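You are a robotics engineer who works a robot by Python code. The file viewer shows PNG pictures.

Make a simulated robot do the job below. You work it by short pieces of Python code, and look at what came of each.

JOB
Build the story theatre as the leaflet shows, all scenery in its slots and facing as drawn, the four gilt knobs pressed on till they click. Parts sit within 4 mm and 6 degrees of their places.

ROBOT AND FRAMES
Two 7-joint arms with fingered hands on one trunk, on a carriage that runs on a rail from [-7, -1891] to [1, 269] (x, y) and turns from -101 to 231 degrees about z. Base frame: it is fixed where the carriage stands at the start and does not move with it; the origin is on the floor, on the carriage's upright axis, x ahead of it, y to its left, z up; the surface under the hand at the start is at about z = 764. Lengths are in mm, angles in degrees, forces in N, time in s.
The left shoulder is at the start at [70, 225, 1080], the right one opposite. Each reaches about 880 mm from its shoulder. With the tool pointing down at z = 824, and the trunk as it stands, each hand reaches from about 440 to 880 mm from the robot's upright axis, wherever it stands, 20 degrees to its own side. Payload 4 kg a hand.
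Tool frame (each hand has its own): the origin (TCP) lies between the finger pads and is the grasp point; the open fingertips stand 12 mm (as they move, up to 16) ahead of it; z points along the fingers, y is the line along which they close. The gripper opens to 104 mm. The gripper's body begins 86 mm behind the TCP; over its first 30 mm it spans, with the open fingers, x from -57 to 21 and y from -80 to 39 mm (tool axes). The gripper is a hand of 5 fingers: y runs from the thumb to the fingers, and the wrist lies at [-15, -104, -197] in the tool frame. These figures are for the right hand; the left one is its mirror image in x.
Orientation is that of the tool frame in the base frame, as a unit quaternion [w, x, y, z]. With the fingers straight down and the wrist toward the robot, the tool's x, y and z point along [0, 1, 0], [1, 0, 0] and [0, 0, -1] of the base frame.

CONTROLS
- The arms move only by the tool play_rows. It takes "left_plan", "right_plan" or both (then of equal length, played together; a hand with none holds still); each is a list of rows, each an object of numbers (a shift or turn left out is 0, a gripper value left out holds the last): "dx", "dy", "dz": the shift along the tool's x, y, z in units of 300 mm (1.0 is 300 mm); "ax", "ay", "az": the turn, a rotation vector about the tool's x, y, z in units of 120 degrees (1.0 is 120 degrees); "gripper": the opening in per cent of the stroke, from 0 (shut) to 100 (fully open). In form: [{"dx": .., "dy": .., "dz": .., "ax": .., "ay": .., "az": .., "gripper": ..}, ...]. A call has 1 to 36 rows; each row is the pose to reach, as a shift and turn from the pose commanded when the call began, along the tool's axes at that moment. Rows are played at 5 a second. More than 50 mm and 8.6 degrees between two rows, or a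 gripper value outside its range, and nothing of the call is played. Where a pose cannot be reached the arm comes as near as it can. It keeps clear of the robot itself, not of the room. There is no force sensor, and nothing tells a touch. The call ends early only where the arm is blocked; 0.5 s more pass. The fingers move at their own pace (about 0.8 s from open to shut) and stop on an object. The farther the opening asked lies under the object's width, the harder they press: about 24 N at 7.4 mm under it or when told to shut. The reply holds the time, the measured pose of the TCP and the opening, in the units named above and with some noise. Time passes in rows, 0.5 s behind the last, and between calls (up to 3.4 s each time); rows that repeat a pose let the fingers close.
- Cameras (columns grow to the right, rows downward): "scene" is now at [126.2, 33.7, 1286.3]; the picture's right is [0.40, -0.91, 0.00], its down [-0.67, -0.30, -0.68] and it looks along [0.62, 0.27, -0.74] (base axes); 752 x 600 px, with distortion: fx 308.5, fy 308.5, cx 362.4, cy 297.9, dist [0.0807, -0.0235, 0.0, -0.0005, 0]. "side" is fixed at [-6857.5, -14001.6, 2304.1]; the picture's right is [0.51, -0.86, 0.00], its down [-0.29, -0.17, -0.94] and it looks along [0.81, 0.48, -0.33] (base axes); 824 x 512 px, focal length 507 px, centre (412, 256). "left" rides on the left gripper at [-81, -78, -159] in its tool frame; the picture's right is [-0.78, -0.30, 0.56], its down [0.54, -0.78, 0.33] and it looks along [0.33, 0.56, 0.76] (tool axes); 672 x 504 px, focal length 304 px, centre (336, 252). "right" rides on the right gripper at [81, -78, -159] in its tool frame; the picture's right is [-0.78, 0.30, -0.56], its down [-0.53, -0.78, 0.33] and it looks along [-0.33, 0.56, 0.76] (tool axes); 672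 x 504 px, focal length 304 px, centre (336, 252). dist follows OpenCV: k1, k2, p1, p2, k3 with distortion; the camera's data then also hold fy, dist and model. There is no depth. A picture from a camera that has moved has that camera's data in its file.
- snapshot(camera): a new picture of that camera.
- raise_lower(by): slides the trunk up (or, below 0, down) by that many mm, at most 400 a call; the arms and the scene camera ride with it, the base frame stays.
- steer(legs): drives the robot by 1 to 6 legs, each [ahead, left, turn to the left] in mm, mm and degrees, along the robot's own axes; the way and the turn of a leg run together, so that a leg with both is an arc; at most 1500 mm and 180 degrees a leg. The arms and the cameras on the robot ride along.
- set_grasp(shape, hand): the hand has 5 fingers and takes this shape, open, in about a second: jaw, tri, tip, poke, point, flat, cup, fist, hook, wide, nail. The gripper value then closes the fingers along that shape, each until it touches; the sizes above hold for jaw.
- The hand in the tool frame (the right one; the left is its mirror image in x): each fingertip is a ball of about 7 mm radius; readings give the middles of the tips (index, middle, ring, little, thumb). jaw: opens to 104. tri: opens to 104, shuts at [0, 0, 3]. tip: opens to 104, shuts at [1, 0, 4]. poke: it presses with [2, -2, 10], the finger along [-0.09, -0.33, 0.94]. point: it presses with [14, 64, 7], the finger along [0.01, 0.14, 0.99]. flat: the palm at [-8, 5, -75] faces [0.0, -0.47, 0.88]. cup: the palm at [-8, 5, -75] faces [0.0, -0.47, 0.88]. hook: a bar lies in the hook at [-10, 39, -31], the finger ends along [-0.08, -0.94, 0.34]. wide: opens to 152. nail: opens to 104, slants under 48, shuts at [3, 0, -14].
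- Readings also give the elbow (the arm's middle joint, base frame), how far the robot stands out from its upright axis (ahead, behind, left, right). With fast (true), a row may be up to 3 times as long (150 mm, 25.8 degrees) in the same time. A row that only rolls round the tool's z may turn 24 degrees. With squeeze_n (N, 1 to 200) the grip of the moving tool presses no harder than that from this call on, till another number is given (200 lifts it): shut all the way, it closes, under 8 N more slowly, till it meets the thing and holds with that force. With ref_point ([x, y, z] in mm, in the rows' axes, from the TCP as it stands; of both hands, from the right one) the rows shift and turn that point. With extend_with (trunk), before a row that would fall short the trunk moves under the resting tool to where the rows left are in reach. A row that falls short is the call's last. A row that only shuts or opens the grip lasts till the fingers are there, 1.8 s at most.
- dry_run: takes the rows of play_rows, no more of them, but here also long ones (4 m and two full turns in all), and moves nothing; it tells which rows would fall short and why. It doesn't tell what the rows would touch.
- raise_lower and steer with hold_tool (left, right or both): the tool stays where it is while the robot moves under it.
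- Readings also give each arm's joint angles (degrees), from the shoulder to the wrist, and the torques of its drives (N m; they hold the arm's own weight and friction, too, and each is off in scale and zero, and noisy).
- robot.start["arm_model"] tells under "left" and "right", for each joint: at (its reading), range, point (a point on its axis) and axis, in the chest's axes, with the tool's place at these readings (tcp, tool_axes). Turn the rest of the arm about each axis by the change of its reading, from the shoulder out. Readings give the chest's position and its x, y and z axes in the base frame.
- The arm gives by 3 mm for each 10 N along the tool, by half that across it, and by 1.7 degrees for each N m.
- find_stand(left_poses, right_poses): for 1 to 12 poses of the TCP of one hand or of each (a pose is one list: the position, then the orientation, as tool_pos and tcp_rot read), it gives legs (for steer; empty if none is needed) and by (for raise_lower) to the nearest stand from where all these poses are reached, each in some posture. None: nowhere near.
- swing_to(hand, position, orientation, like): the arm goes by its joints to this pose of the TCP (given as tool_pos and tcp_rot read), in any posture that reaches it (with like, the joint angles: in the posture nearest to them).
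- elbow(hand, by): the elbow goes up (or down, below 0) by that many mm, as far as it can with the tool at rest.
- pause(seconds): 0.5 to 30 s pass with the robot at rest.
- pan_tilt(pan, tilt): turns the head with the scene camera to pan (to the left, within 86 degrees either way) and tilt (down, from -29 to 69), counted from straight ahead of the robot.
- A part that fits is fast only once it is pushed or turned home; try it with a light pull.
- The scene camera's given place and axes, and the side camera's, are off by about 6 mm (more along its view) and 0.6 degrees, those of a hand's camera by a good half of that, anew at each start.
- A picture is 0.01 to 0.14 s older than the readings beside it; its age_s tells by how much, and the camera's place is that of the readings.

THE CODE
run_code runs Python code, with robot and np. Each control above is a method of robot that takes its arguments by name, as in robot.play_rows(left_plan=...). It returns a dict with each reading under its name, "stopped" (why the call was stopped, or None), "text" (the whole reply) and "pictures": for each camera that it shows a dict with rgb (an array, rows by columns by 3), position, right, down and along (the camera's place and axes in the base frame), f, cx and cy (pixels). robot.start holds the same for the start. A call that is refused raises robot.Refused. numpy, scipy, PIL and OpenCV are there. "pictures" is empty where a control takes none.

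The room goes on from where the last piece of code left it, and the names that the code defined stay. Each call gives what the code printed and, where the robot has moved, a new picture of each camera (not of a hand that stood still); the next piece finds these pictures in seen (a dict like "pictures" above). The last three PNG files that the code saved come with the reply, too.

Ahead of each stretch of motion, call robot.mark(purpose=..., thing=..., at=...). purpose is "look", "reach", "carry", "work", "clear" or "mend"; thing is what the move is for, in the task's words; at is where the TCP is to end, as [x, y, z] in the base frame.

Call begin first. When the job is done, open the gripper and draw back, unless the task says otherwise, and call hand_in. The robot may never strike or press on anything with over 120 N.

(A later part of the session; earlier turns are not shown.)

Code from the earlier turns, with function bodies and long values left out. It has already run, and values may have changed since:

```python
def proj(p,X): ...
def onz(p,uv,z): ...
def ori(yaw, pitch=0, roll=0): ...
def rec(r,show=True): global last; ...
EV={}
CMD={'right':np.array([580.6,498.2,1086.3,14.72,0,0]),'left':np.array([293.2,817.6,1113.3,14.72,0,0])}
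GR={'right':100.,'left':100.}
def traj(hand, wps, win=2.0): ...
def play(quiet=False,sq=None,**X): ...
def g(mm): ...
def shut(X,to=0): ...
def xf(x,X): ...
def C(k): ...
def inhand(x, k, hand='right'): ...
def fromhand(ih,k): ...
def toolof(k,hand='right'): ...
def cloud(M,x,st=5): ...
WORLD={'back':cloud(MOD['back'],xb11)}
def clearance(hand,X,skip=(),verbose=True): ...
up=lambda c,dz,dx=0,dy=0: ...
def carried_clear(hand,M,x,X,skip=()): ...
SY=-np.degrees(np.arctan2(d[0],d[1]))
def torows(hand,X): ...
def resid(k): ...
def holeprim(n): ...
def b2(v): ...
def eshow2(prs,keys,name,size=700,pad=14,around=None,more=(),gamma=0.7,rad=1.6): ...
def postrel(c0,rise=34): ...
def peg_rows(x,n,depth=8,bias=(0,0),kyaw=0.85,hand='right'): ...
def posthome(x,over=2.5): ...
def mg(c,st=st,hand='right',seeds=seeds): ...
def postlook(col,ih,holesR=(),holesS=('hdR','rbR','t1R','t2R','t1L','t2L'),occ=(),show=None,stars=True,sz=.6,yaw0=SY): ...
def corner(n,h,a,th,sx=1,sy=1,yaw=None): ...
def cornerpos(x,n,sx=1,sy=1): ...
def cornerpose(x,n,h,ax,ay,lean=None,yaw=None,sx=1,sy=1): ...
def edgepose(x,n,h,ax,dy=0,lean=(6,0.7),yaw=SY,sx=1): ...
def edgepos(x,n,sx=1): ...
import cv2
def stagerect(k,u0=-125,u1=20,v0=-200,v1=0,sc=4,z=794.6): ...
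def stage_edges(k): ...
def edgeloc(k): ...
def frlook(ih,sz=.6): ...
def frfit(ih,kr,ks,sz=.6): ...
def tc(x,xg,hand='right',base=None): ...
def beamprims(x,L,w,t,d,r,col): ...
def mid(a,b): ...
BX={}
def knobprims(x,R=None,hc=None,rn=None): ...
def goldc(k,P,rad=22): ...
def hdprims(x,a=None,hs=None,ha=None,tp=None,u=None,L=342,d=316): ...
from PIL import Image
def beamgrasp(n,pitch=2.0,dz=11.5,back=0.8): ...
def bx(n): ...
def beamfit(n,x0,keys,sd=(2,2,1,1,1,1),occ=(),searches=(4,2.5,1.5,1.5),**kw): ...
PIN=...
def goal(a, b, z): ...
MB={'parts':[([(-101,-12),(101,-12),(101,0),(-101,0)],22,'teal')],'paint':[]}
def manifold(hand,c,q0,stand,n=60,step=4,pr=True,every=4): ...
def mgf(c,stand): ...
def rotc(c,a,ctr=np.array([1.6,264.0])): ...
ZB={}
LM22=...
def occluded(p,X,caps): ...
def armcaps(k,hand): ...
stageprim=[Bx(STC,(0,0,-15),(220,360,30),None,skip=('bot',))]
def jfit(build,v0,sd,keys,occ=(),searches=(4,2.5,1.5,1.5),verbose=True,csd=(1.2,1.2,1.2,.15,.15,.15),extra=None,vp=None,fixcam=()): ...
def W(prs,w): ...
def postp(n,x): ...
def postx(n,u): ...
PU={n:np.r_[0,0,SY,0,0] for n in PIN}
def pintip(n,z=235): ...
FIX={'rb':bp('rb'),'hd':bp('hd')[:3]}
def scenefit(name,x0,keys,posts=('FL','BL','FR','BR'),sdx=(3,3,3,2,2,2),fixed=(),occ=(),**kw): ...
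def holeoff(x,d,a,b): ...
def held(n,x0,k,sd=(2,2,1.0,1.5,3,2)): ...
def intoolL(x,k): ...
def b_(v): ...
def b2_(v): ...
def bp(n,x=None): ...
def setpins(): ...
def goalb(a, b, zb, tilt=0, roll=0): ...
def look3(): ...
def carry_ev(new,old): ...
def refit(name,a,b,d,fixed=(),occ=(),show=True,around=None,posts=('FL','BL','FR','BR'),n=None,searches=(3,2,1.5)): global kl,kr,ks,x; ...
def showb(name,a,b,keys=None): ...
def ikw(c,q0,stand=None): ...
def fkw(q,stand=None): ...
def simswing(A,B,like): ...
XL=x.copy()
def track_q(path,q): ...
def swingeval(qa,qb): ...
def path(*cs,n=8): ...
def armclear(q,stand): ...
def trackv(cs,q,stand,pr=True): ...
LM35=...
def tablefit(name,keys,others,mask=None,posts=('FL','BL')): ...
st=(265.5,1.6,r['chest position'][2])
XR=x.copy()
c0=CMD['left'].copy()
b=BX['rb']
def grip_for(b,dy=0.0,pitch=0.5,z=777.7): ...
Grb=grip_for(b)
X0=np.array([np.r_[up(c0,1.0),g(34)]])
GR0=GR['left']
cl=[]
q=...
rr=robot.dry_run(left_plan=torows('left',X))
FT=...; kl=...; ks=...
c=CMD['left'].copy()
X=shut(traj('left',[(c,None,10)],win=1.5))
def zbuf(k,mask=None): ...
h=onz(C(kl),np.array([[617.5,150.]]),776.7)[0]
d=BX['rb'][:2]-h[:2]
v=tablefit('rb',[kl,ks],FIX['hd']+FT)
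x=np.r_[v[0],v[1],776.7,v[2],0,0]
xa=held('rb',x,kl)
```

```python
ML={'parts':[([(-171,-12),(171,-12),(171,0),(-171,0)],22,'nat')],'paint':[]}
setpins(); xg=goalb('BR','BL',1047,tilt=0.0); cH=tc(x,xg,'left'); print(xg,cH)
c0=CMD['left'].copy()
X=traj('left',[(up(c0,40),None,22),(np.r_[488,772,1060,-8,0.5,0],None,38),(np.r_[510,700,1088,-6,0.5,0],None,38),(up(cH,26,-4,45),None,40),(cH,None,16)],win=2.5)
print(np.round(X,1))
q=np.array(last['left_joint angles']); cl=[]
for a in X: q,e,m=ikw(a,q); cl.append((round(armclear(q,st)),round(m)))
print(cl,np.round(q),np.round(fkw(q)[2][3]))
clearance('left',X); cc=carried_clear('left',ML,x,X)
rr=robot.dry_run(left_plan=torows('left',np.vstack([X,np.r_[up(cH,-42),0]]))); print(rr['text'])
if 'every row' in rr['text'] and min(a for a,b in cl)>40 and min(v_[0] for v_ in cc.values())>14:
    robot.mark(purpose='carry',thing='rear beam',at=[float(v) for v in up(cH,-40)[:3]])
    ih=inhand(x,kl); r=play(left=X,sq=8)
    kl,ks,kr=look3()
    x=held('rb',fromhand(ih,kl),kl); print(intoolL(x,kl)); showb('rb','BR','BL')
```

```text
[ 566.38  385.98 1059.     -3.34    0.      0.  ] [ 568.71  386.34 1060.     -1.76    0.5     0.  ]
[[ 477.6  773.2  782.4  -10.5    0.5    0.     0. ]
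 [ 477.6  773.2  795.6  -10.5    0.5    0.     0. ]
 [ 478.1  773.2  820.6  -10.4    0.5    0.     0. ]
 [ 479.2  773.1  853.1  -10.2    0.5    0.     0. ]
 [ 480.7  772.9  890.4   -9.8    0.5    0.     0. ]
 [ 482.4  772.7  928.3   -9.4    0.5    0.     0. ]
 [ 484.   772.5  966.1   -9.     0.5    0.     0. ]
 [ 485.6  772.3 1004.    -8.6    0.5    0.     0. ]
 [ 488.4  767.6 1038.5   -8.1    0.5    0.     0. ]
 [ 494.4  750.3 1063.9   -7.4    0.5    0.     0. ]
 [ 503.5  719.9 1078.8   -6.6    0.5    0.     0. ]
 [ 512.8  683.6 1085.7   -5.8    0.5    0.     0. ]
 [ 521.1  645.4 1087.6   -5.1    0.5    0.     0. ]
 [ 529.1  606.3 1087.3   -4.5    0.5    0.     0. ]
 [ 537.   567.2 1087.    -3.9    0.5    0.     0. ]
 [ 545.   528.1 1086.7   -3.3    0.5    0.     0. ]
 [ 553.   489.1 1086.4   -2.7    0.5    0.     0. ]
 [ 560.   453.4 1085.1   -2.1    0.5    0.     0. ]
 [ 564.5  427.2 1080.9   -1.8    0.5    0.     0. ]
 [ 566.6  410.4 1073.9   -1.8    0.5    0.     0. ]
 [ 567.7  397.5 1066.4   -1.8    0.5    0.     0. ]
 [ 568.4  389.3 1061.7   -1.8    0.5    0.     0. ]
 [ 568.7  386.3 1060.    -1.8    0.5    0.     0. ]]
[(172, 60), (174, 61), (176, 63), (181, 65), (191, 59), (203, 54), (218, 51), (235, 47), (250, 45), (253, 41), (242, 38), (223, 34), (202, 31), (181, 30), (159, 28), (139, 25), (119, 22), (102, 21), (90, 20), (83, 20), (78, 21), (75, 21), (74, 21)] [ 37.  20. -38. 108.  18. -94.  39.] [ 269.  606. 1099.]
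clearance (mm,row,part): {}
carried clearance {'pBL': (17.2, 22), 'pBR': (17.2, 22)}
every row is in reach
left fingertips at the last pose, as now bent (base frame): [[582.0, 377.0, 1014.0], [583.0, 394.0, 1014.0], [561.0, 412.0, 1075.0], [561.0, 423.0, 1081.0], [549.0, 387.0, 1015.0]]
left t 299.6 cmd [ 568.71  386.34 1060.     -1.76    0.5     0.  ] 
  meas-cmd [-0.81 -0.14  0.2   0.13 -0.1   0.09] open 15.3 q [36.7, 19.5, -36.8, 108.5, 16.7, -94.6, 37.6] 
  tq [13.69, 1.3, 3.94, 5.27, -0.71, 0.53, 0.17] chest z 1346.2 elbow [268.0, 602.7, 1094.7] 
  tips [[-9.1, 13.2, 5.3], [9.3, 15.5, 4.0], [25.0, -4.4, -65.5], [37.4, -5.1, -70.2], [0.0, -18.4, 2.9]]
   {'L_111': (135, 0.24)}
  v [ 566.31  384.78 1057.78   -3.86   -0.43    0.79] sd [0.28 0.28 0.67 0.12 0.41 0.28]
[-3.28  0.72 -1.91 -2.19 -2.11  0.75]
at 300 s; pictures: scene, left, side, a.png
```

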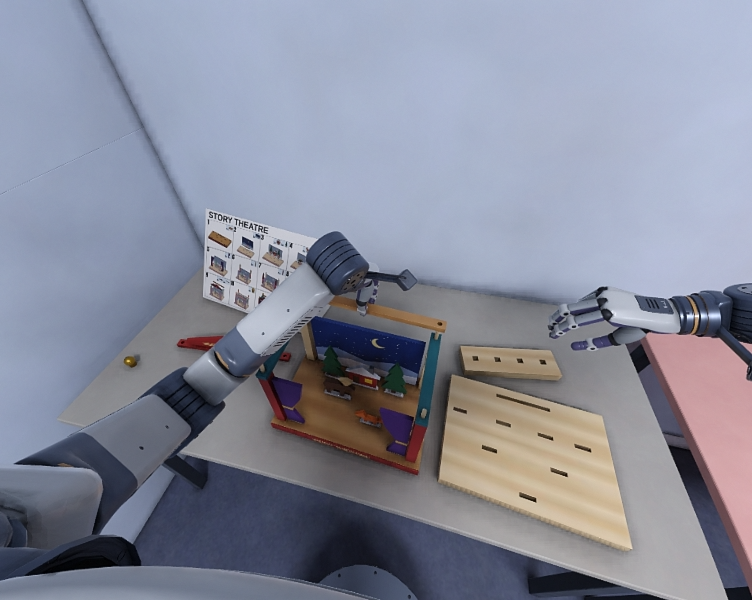

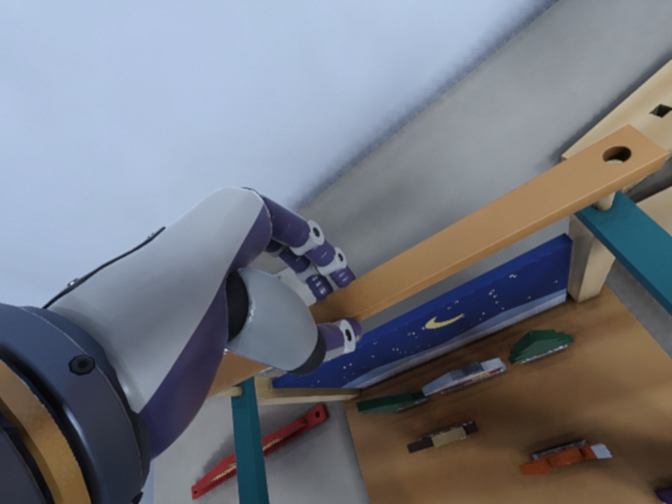

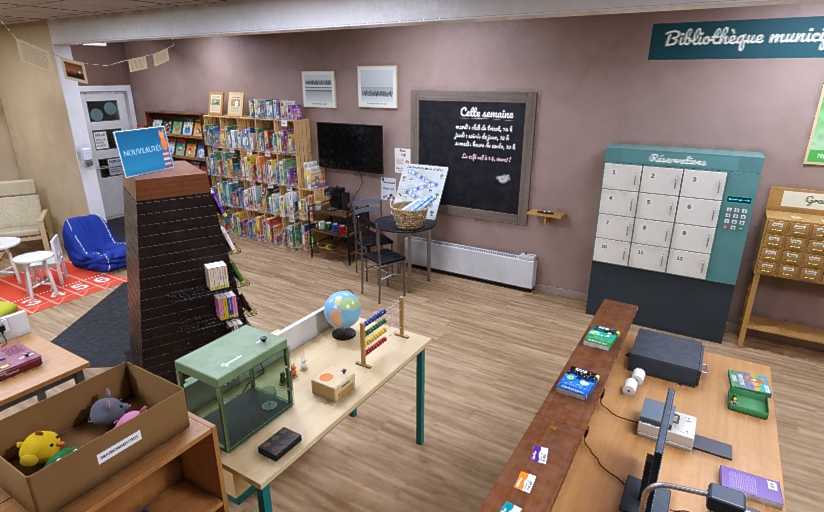

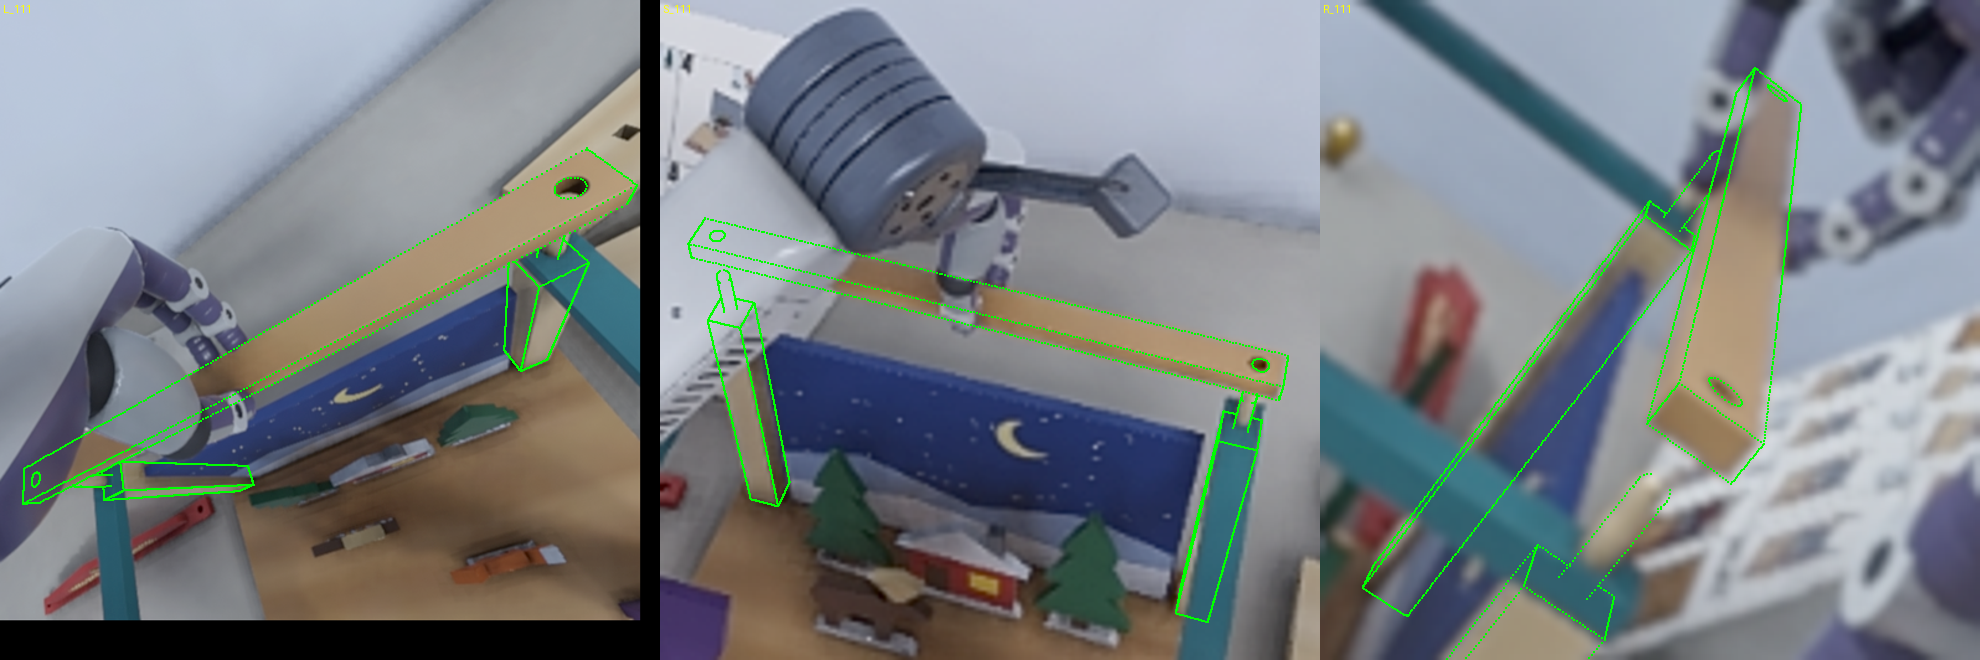

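```python
TB={'L':XL.copy(),'R':XR.copy()}
def scenefit2(name,x0,keys,sdx=(3,3,3,2,2,2),fixed=(),occ=(),prim=None,**kw):
    posts=('FL','BL','FR','BR'); n=len(x0)
    def build(v):
        o=(prim(v[:n]) if prim else bp(name,v[:n])) if n else []
        for i,m in enumerate(posts): o=o+postp(m,postx(m,v[n+5*i:n+5+5*i]))
        for i in range(2): u=v[n+20+3*i:n+23+3*i]; o=o+bp('t1',np.r_[u[0],u[1],1006.55,u[2],0,0])[:1]
        return o+W(list(stageprim),0.6)+list(fixed)
    def extra(v):
        o=[]
        for i,(a,b) in enumerate((('FL','BL'),('FR','BR'))):
            u=v[n+20+3*i:n+23+3*i]; xb_=np.r_[u[0],u[1],1006.55,u[2],0,0]
            for s,m in ((-1,a),(1,b)):
                j=posts.index(m); o+=list((xf(xb_,[(0,88*s,-6)])[0]-xf(postx(m,v[n+5*j:n+5+5*j]),[(0,0,206)])[0])[:2]/0.35)
        return np.array(o)
    tb=np.r_[TB['L'][[0,1,3]],TB['R'][[0,1,3]]]
    v0=np.r_[x0,np.concatenate([PU[m] for m in posts]),tb]; vp=np.r_[x0,np.tile([0,0,SY,0,0],4),tb]
    v=jfit(build,v0,np.r_[sdx[:n],np.tile([.35,.35,1,.25,.25],4),[1,1,.5]*2],keys,occ=occ,vp=vp,extra=extra,**kw)
    for i,m in enumerate(posts): PU[m]=v[n+5*i:n+5+5*i].copy()
    for i,m in enumerate('LR'): u=v[n+20+3*i:n+23+3*i]; TB[m]=np.r_[u[0],u[1],1006.55,u[2],0,0]
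    print('  piece',np.round(v[:n],2),'sd',np.round(jfit.sd[:n],2)); print('  ',{m:np.round(pintip(m)[:2],1).tolist() for m in posts},{m:np.round(TB[m][[0,1,3]],2).tolist() for m in TB})
    return v[:n]
EV[ks]=EV['S_110'].copy(); EV[kr]=EV['R_108'].copy()
x=scenefit2('rb',x,[kl,ks,kr],fixed=FIX['hd'],occ=bp('hd')[3:],searches=(4,2.5,1.5))
holeoff(x,316,'BR','BL'); print(intoolL(x,kl),toolof(kl,'left'))
def ends(name,a,b,d,keys,size=500):
    ims=[]
    for n,s in ((a,-1),(b,1)):
        h=xf(x,[(0,s*d/2,0)])[0]; ar=[h+[0,0,10],np.r_[PIN[n],995],h+[16,16,0],h-[16,16,0],h+[16,-16,0],h-[16,-16,0]]
        eshow2(jfit.prs,keys,'_t.png',size=size,around=ar,pad=8,rad=1.0); ims.append(Image.open('_t.png').copy())
    Wd=Image.new('RGB',(ims[0].width,2*size)); [Wd.paste(im,(0,i*size)) for i,im in enumerate(ims)]; Wd.save('a.png')
    import os; os.remove('_t.png')
ends('rb','BR','BL',316,[kl,ks,kr],size=600)
```

```text
{'L_111': (527, 0.21), 'S_111': (320, 0.12), 'R_111': (650, 0.46)}
   L_111 [-0.05  1.59  0.82 -0.06 -0.07  0.06]
   S_111 [-0.35 -0.05  0.54 -0.04 -0.03  0.  ]
   R_111 [-1.18  0.38  1.62 -0.    0.02 -0.22]
  piece [ 566.29  386.2  1058.86   -3.75   -0.55    0.88] sd [0.32 0.24 0.41 0.07 0.4  0.14]
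   {'FL': [399.1, 552.9], 'BL': [575.2, 543.7], 'FR': [381.1, 238.5], 'BR': [556.5, 228.2]} {'L': [487.14, 548.39, -92.96], 'R': [469.02, 233.55, -93.38]}
  hole-pin BR [-0.43  0.58 14.83]
  hole-pin BL [ 1.51  0.33 19.7 ]
[-3.38  0.62 -1.67 -2.15 -2.15  0.89] [ 569.69  385.49 1060.44   -1.61    0.4     0.05]
at 300 s; pictures: a.png
```

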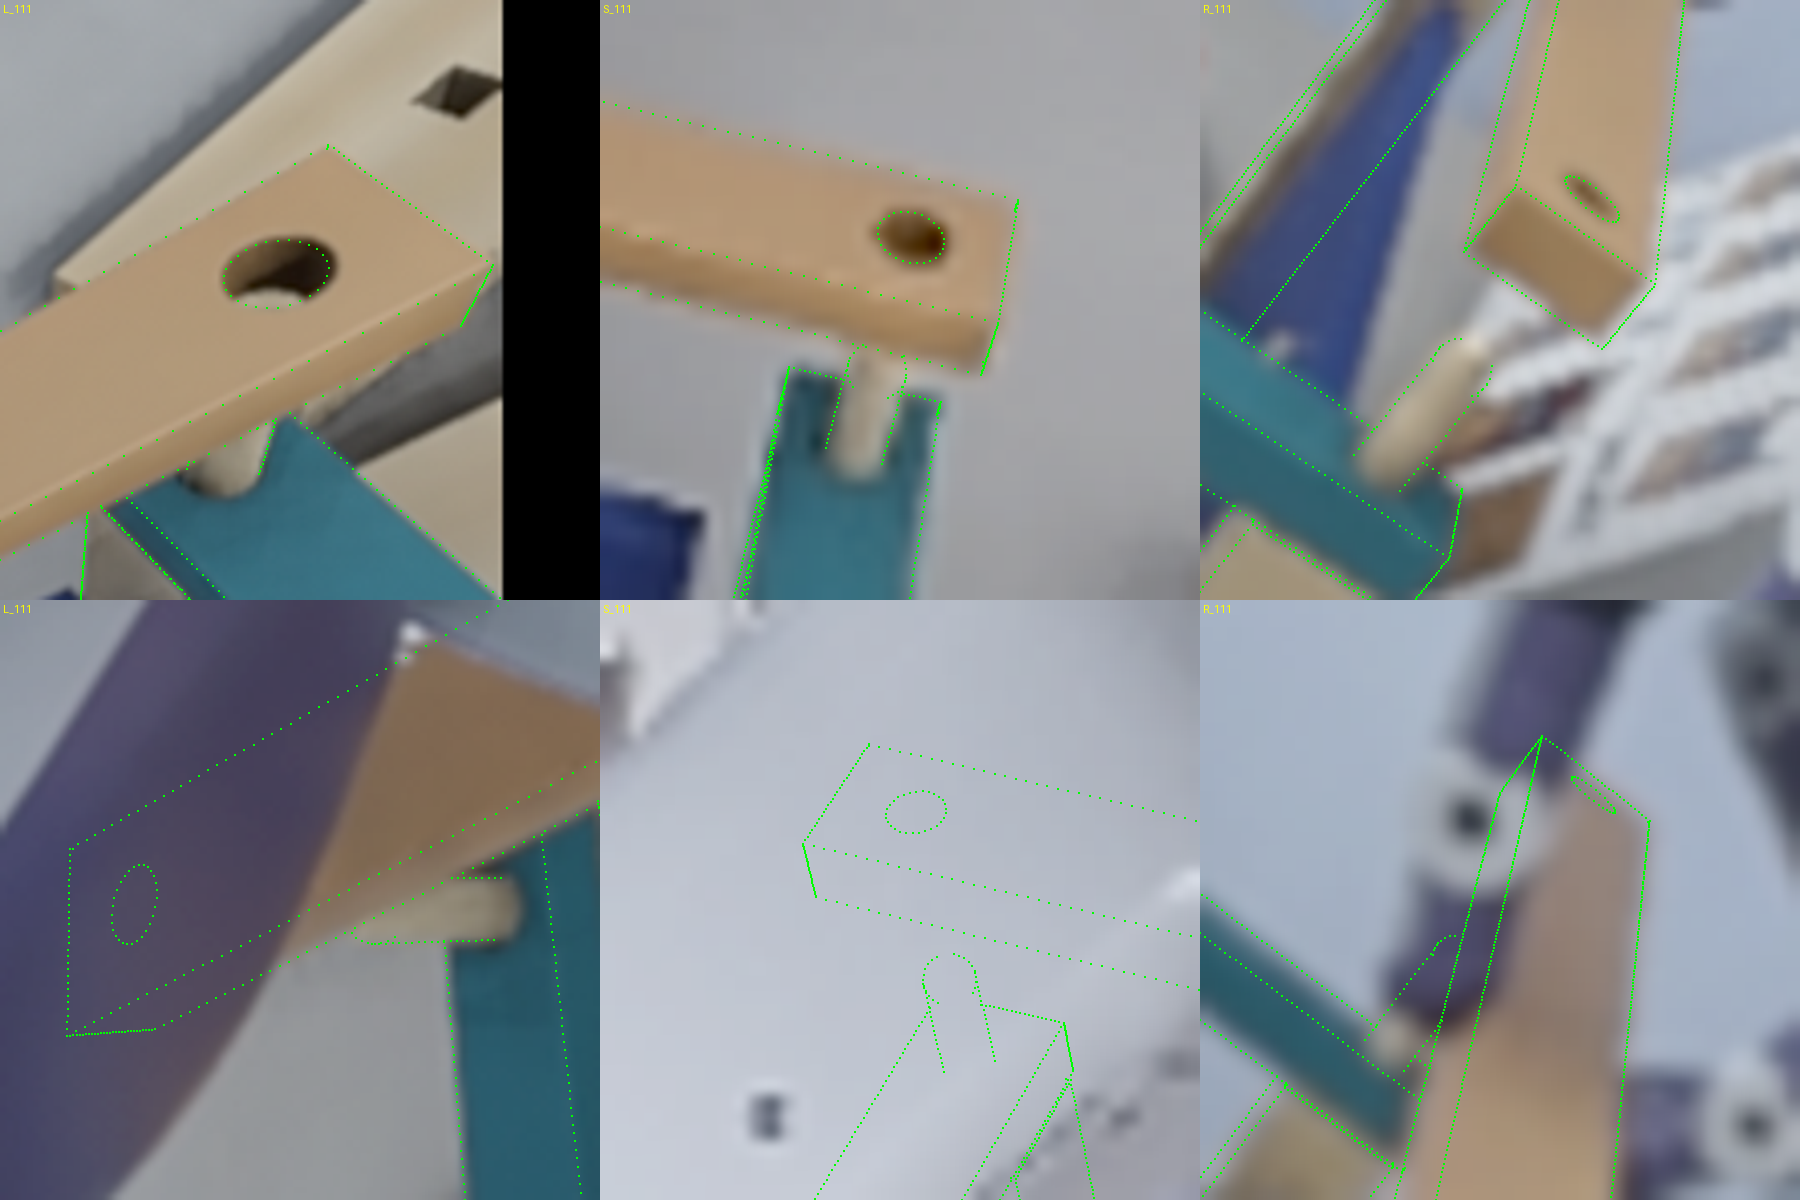

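```python
setpins()
c=tc(x,goalb('BR','BL',1034.2,tilt=0.5),'left'); print(c-CMD['left'])
X=traj('left',[(c,None,6)],win=1.2)
r=play(left=X,sq=8)
def refit2(name,a,b,d,fixed=(),occ=(),searches=(3,2,1.5),show=True):
    global kl,ks,kr,x
    old=(kl,ks,kr); ih=inhand(x,kl); kl,ks,kr=look3(); carry_ev((kl,ks,kr),old)
    x=scenefit2(name,fromhand(ih,kl),[kl,ks,kr],fixed=fixed,occ=occ,searches=searches)
    holeoff(x,d,a,b); print(intoolL(x,kl),toolof(kl,'left'))
    if show: ends(name,a,b,d,[kl,ks,kr],size=480)
refit2('rb','BR','BL',316,fixed=FIX['hd'],occ=bp('hd')[3:])
```

```text
[ -0.41  -0.36 -12.69   0.36  -0.56  -0.36]
left t 300.9 cmd [ 568.3   385.99 1047.31   -1.39   -0.06   -0.36] 
  meas-cmd [-0.6   0.51 -0.11 -0.23  0.07 -0.12] open 16.8 q [35.4, 19.7, -36.7, 107.7, 16.6, -92.7, 37.7] 
  tq [14.02, 1.34, 4.11, 5.39, -0.67, 0.61, 0.11] chest z 1346.3 elbow [261.2, 602.9, 1089.7] 
  tips [[-8.9, 12.3, 5.0], [9.3, 15.5, 4.0], [25.0, -4.4, -65.5], [37.4, -5.1, -70.2], [0.0, -18.4, 2.9]]
   {'L_112': (486, 0.21), 'S_112': (314, 0.12), 'R_112': (650, 0.46)}
   L_112 [ 0.45  0.23 -0.42 -0.12  0.01  0.21]
   S_112 [-0.19  0.1   0.46 -0.05 -0.02  0.01]
   R_112 [-1.02  0.3   1.74 -0.    0.01 -0.19]
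  piece [ 565.98  386.37 1046.45   -4.33   -0.12   -1.13] sd [0.31 0.23 0.38 0.07 0.42 0.13]
   {'FL': [399.3, 553.1], 'BL': [575.3, 543.7], 'FR': [381.1, 238.7], 'BR': [556.6, 228.3]} {'L': [487.26, 548.47, -93.07], 'R': [469.05, 233.68, -93.38]}
  hole-pin BR [-2.54  0.31  7.96]
  hole-pin BL [ 2.65 -0.09  1.75]
[-3.45  0.65 -1.34 -2.76 -2.05 -0.42] [ 569.45  385.63 1047.68   -1.6     0.04   -0.61]
at 301 s; pictures: scene, left, side, a.png
```

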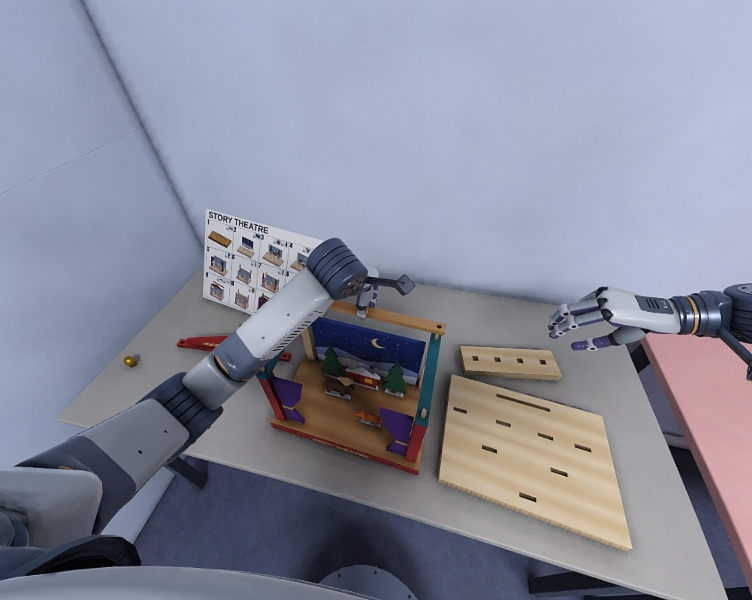

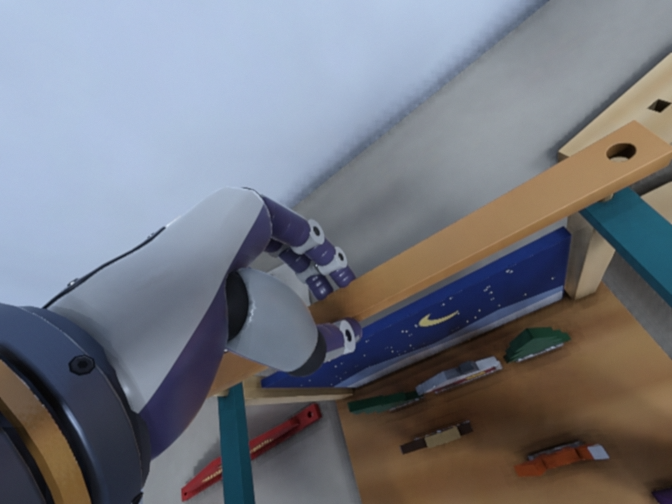

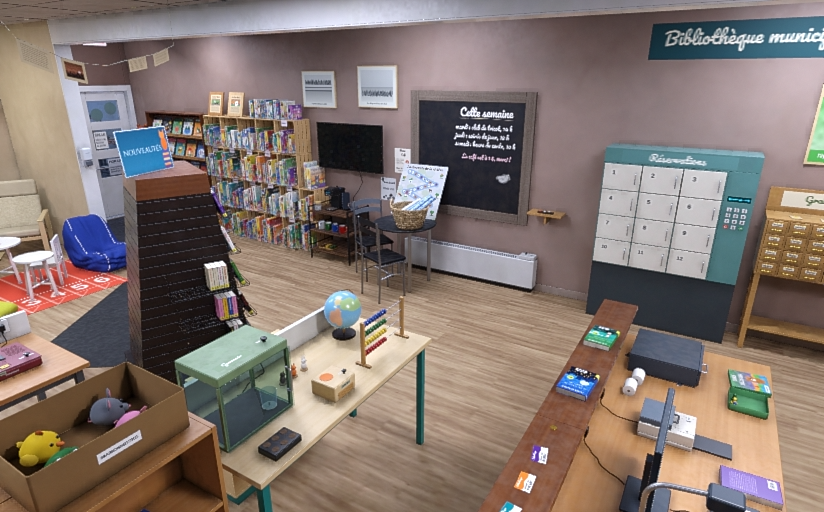

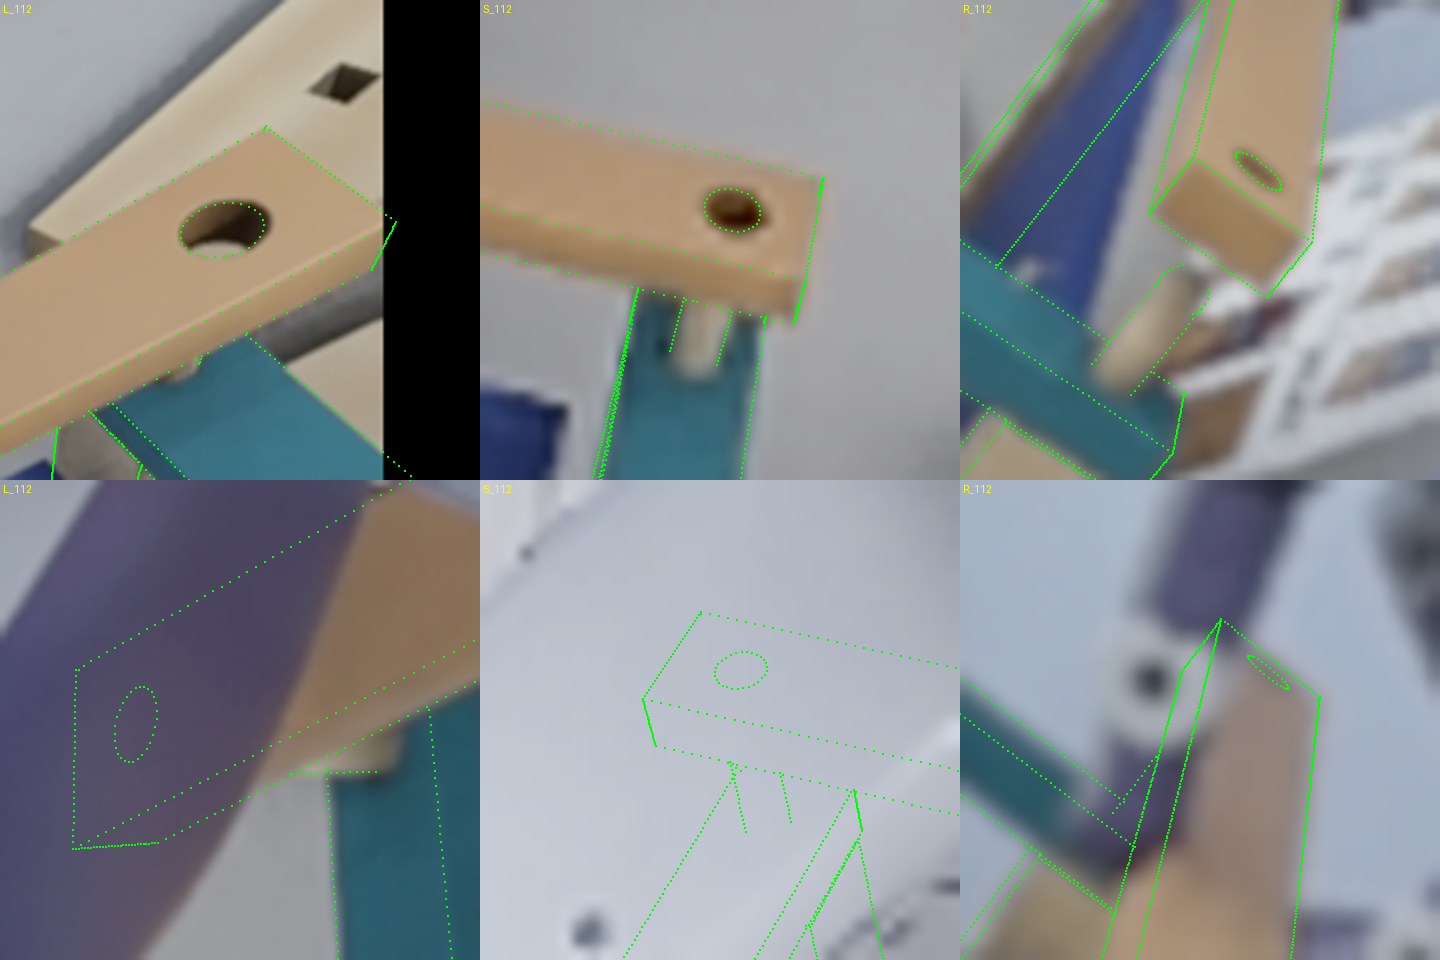

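```python
setpins()
c=tc(x,goalb('BR','BL',1034.5,tilt=0.5),'left'); print(c-CMD['left'])
X=traj('left',[(c,None,3,1.2)],win=1.0); print(len(X))
r=play(left=X)
refit2('rb','BR','BL',316,fixed=FIX['hd'],occ=bp('hd')[3:],searches=(4,2.5,1.5))
```

```text
[-0.05 -0.44  0.04  0.95 -0.03  1.63]
3
left t 301.6 cmd [ 568.25  385.55 1047.35   -0.45   -0.1     1.27] 
  meas-cmd [-0.45  1.45 -0.65 -0.2   0.17 -0.21] open 16.8 q [35.8, 19.3, -37.7, 107.5, 14.8, -94.0, 38.4] 
  tq [14.77, 0.96, 4.16, 6.06, -0.59, 0.38, 0.06] chest z 1346.3 elbow [264.6, 598.4, 1094.6] 
  tips [[-8.9, 12.3, 5.0], [9.3, 15.5, 4.0], [25.0, -4.4, -65.5], [37.4, -5.1, -70.2], [0.0, -18.4, 2.9]]
   {'L_113': (496, 0.19), 'S_113': (305, 0.11), 'R_113': (655, 0.45)}
   L_113 [-0.56  0.27 -0.09 -0.09 -0.    0.07]
   S_113 [-0.18  0.04  0.42 -0.04 -0.02  0.  ]
   R_113 [-0.83  0.3   1.76 -0.01  0.03 -0.19]
  piece [ 566.17  386.74 1045.61   -3.32   -0.15    0.5 ] sd [0.31 0.24 0.4  0.07 0.41 0.14]
   {'FL': [399.2, 553.1], 'BL': [575.3, 543.6], 'FR': [381.2, 238.6], 'BR': [556.7, 228.2]} {'L': [487.26, 548.43, -93.1], 'R': [469.15, 233.63, -93.38]}
  hole-pin BR [0.38 0.87 2.63]
  hole-pin BL [0.04 0.97 5.4 ]
[-3.38  0.6  -1.52 -2.74 -2.06 -0.33] [ 569.59  386.07 1047.01   -0.55    0.13    0.92]
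at 302 s; pictures: scene, side, a.png
```

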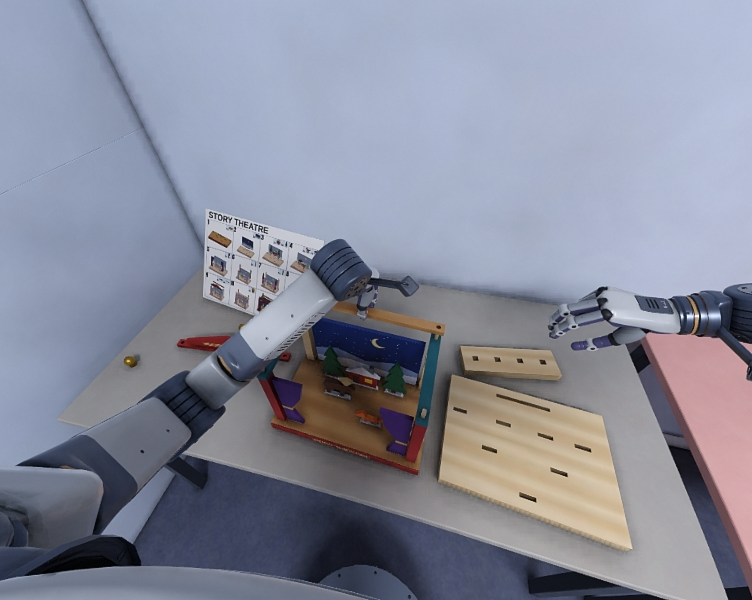

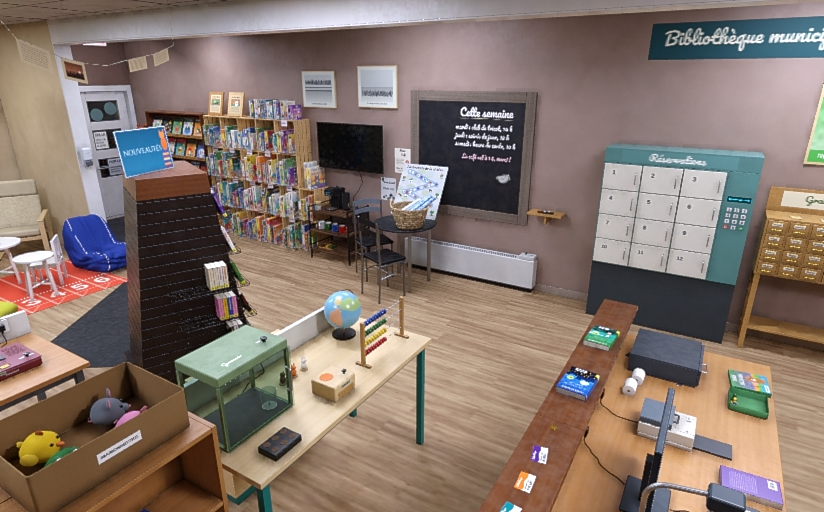

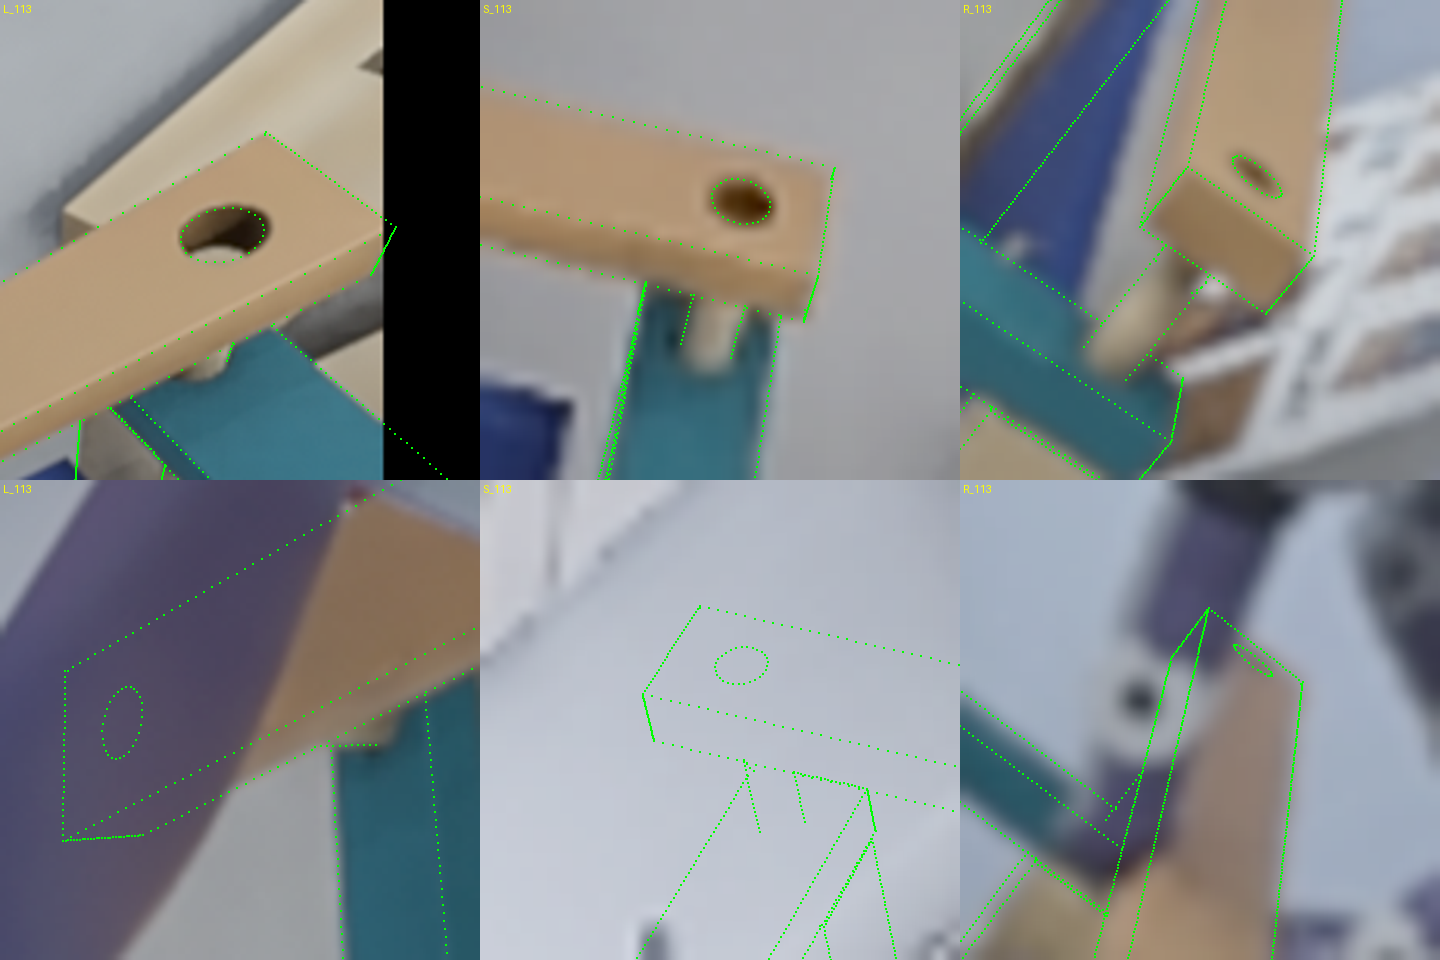

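```python
c=CMD['left'].copy(); c[:3]+=[-0.2,-0.6,-11.5]; c[5]-=0.2
X=traj('left',[(c,None,3.5)],win=1.2)
r=play(left=X)
refit2('rb','BR','BL',316,fixed=FIX['hd'],occ=bp('hd')[3:],searches=(4,2.5,1.5))
```

```text
left t 302.9 cmd [ 568.05  384.95 1035.85   -0.45   -0.1     1.07] 
  meas-cmd [-0.75 -0.85  0.05 -0.2   0.17 -0.01] open 16.2 q [34.8, 19.3, -38.2, 107.0, 14.0, -92.6, 38.6] 
  tq [13.94, 1.18, 3.97, 6.22, -0.48, 0.57, 0.06] chest z 1346.2 elbow [259.8, 599.4, 1087.9] 
  tips [[-9.8, 14.4, 4.6], [9.3, 15.5, 4.0], [25.0, -4.4, -65.5], [37.4, -5.1, -70.2], [0.0, -18.4, 2.9]]
   {'L_114': (476, 0.2), 'S_114': (295, 0.09), 'R_114': (638, 0.44)}
   L_114 [-0.46  0.61 -0.18 -0.    0.06  0.1 ]
   S_114 [ 0.1  -0.16  0.4  -0.04 -0.01  0.  ]
   R_114 [-0.62  0.25  1.81 -0.01  0.05 -0.18]
  piece [ 565.04  385.25 1035.38   -2.79    0.69    0.77] sd [0.37 0.22 0.57 0.1  0.41 0.2 ]
   {'FL': [398.6, 553.2], 'BL': [574.3, 543.3], 'FR': [381.3, 238.6], 'BR': [556.9, 228.2]} {'L': [486.55, 548.24, -93.27], 'R': [469.28, 233.6, -93.42]}
  hole-pin BR [ 0.24 -0.6  -8.35]
  hole-pin BL [-1.64 -0.12 -4.08]
[-3.85  0.68 -0.88 -2.17 -1.27 -0.14] [ 568.91  384.51 1036.12   -0.6     0.07    0.98]
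at 303 s; pictures: scene, left, side, a.png
```

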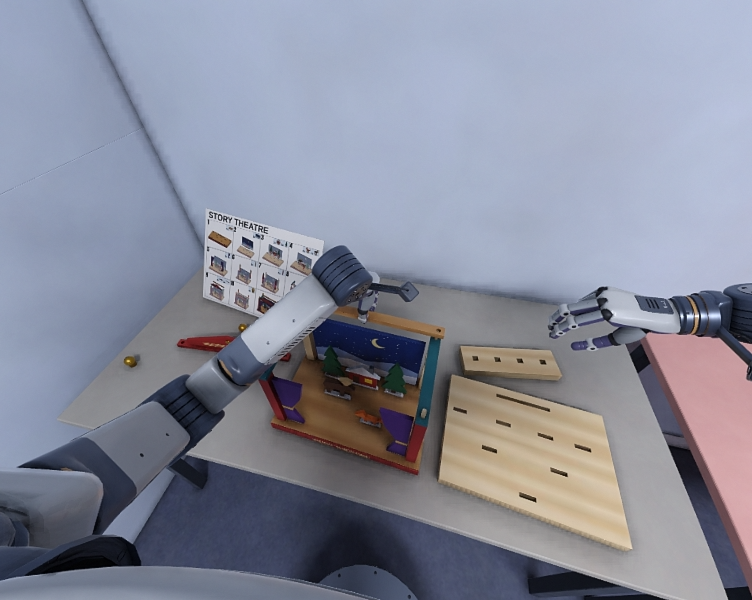

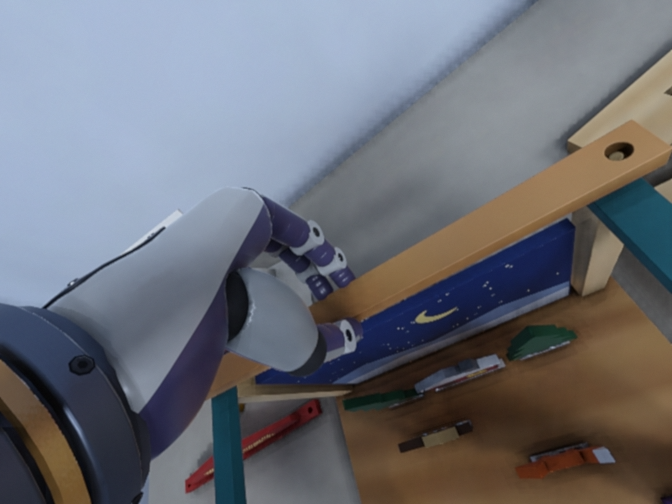

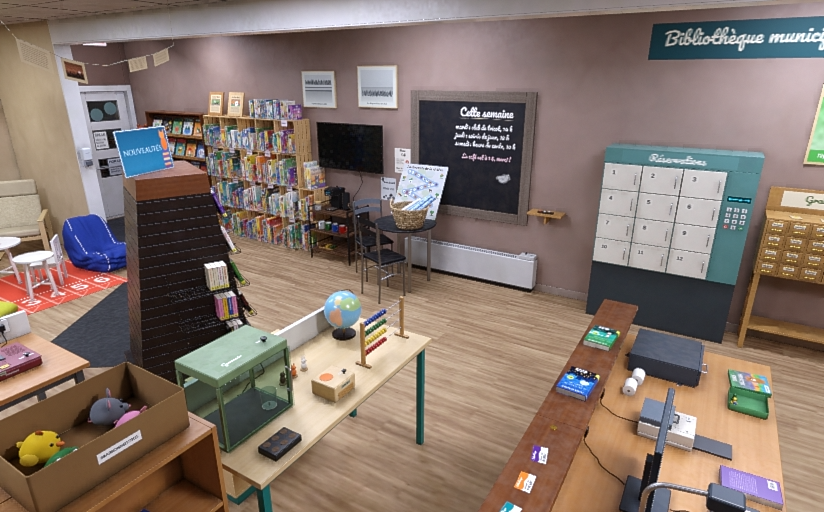

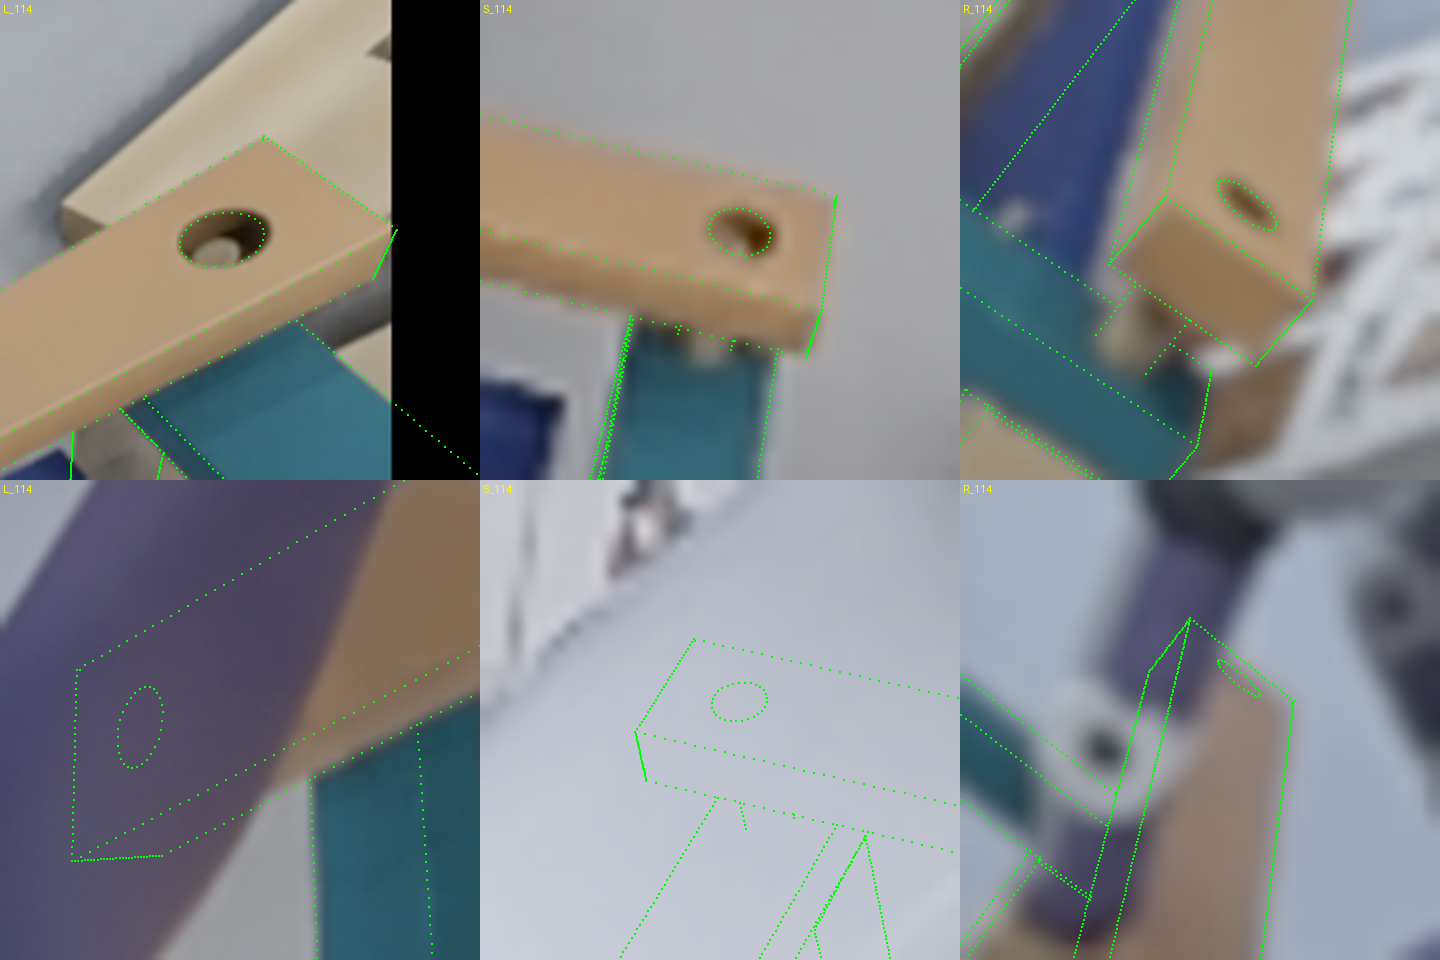

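```python
xg=np.r_[565.9,385.8,1018.0,-3.3,0.2,0]
c=tc(x,xg,'left'); c[5]=CMD['left'][5]-0.55; print(c-CMD['left'])
X=traj('left',[(up(c,4),None,5),(c,None,3)],win=1.2)
r=play(left=X)
refit2('rb','BR','BL',316,fixed=FIX['hd'],occ=bp('hd')[3:],searches=(4,2.5,1.5))
```

```text
[  0.86   0.53 -17.35  -0.5    0.46  -0.55]
left t 304.5 cmd [ 568.9   385.48 1018.49   -0.95    0.36    0.52] 
  meas-cmd [-1.   -0.48  0.81  0.3  -0.13  0.05] open 16.3 q [33.1, 19.6, -38.4, 105.9, 13.3, -89.5, 38.8] 
  tq [13.36, 1.42, 3.71, 5.52, -0.53, 0.3, 0.02] chest z 1346.3 elbow [253.5, 599.6, 1083.8] 
  tips [[-9.4, 12.8, 5.3], [9.3, 15.5, 4.0], [25.0, -4.4, -65.5], [37.4, -5.1, -70.2], [0.0, -18.4, 2.9]]
   {'L_115': (495, 0.16), 'S_115': (287, 0.12), 'R_115': (629, 0.42)}
   L_115 [ 0.58 -0.65 -0.11  0.05  0.03  0.14]
   S_115 [ 0.27 -0.21  0.1  -0.02  0.01  0.01]
   R_115 [-0.64  0.6   1.66 -0.02  0.02 -0.16]
  piece [ 566.4   385.3  1017.21   -3.07    0.46   -0.38] sd [0.3  0.21 0.4  0.07 0.41 0.14]
   {'FL': [398.9, 552.6], 'BL': [574.9, 542.9], 'FR': [381.3, 238.6], 'BR': [557.3, 227.7]} {'L': [486.91, 547.72, -93.21], 'R': [469.41, 233.55, -93.5]}
  hole-pin BR [  0.51  -0.28 -23.33]
  hole-pin BL [ -0.12   0.12 -25.44]
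[-3.28  0.85 -2.12 -2.36 -1.33 -0.81] [ 569.73  384.38 1019.22   -0.7     0.23    0.5 ]
at 304 s; pictures: scene, left, side, a.png
```

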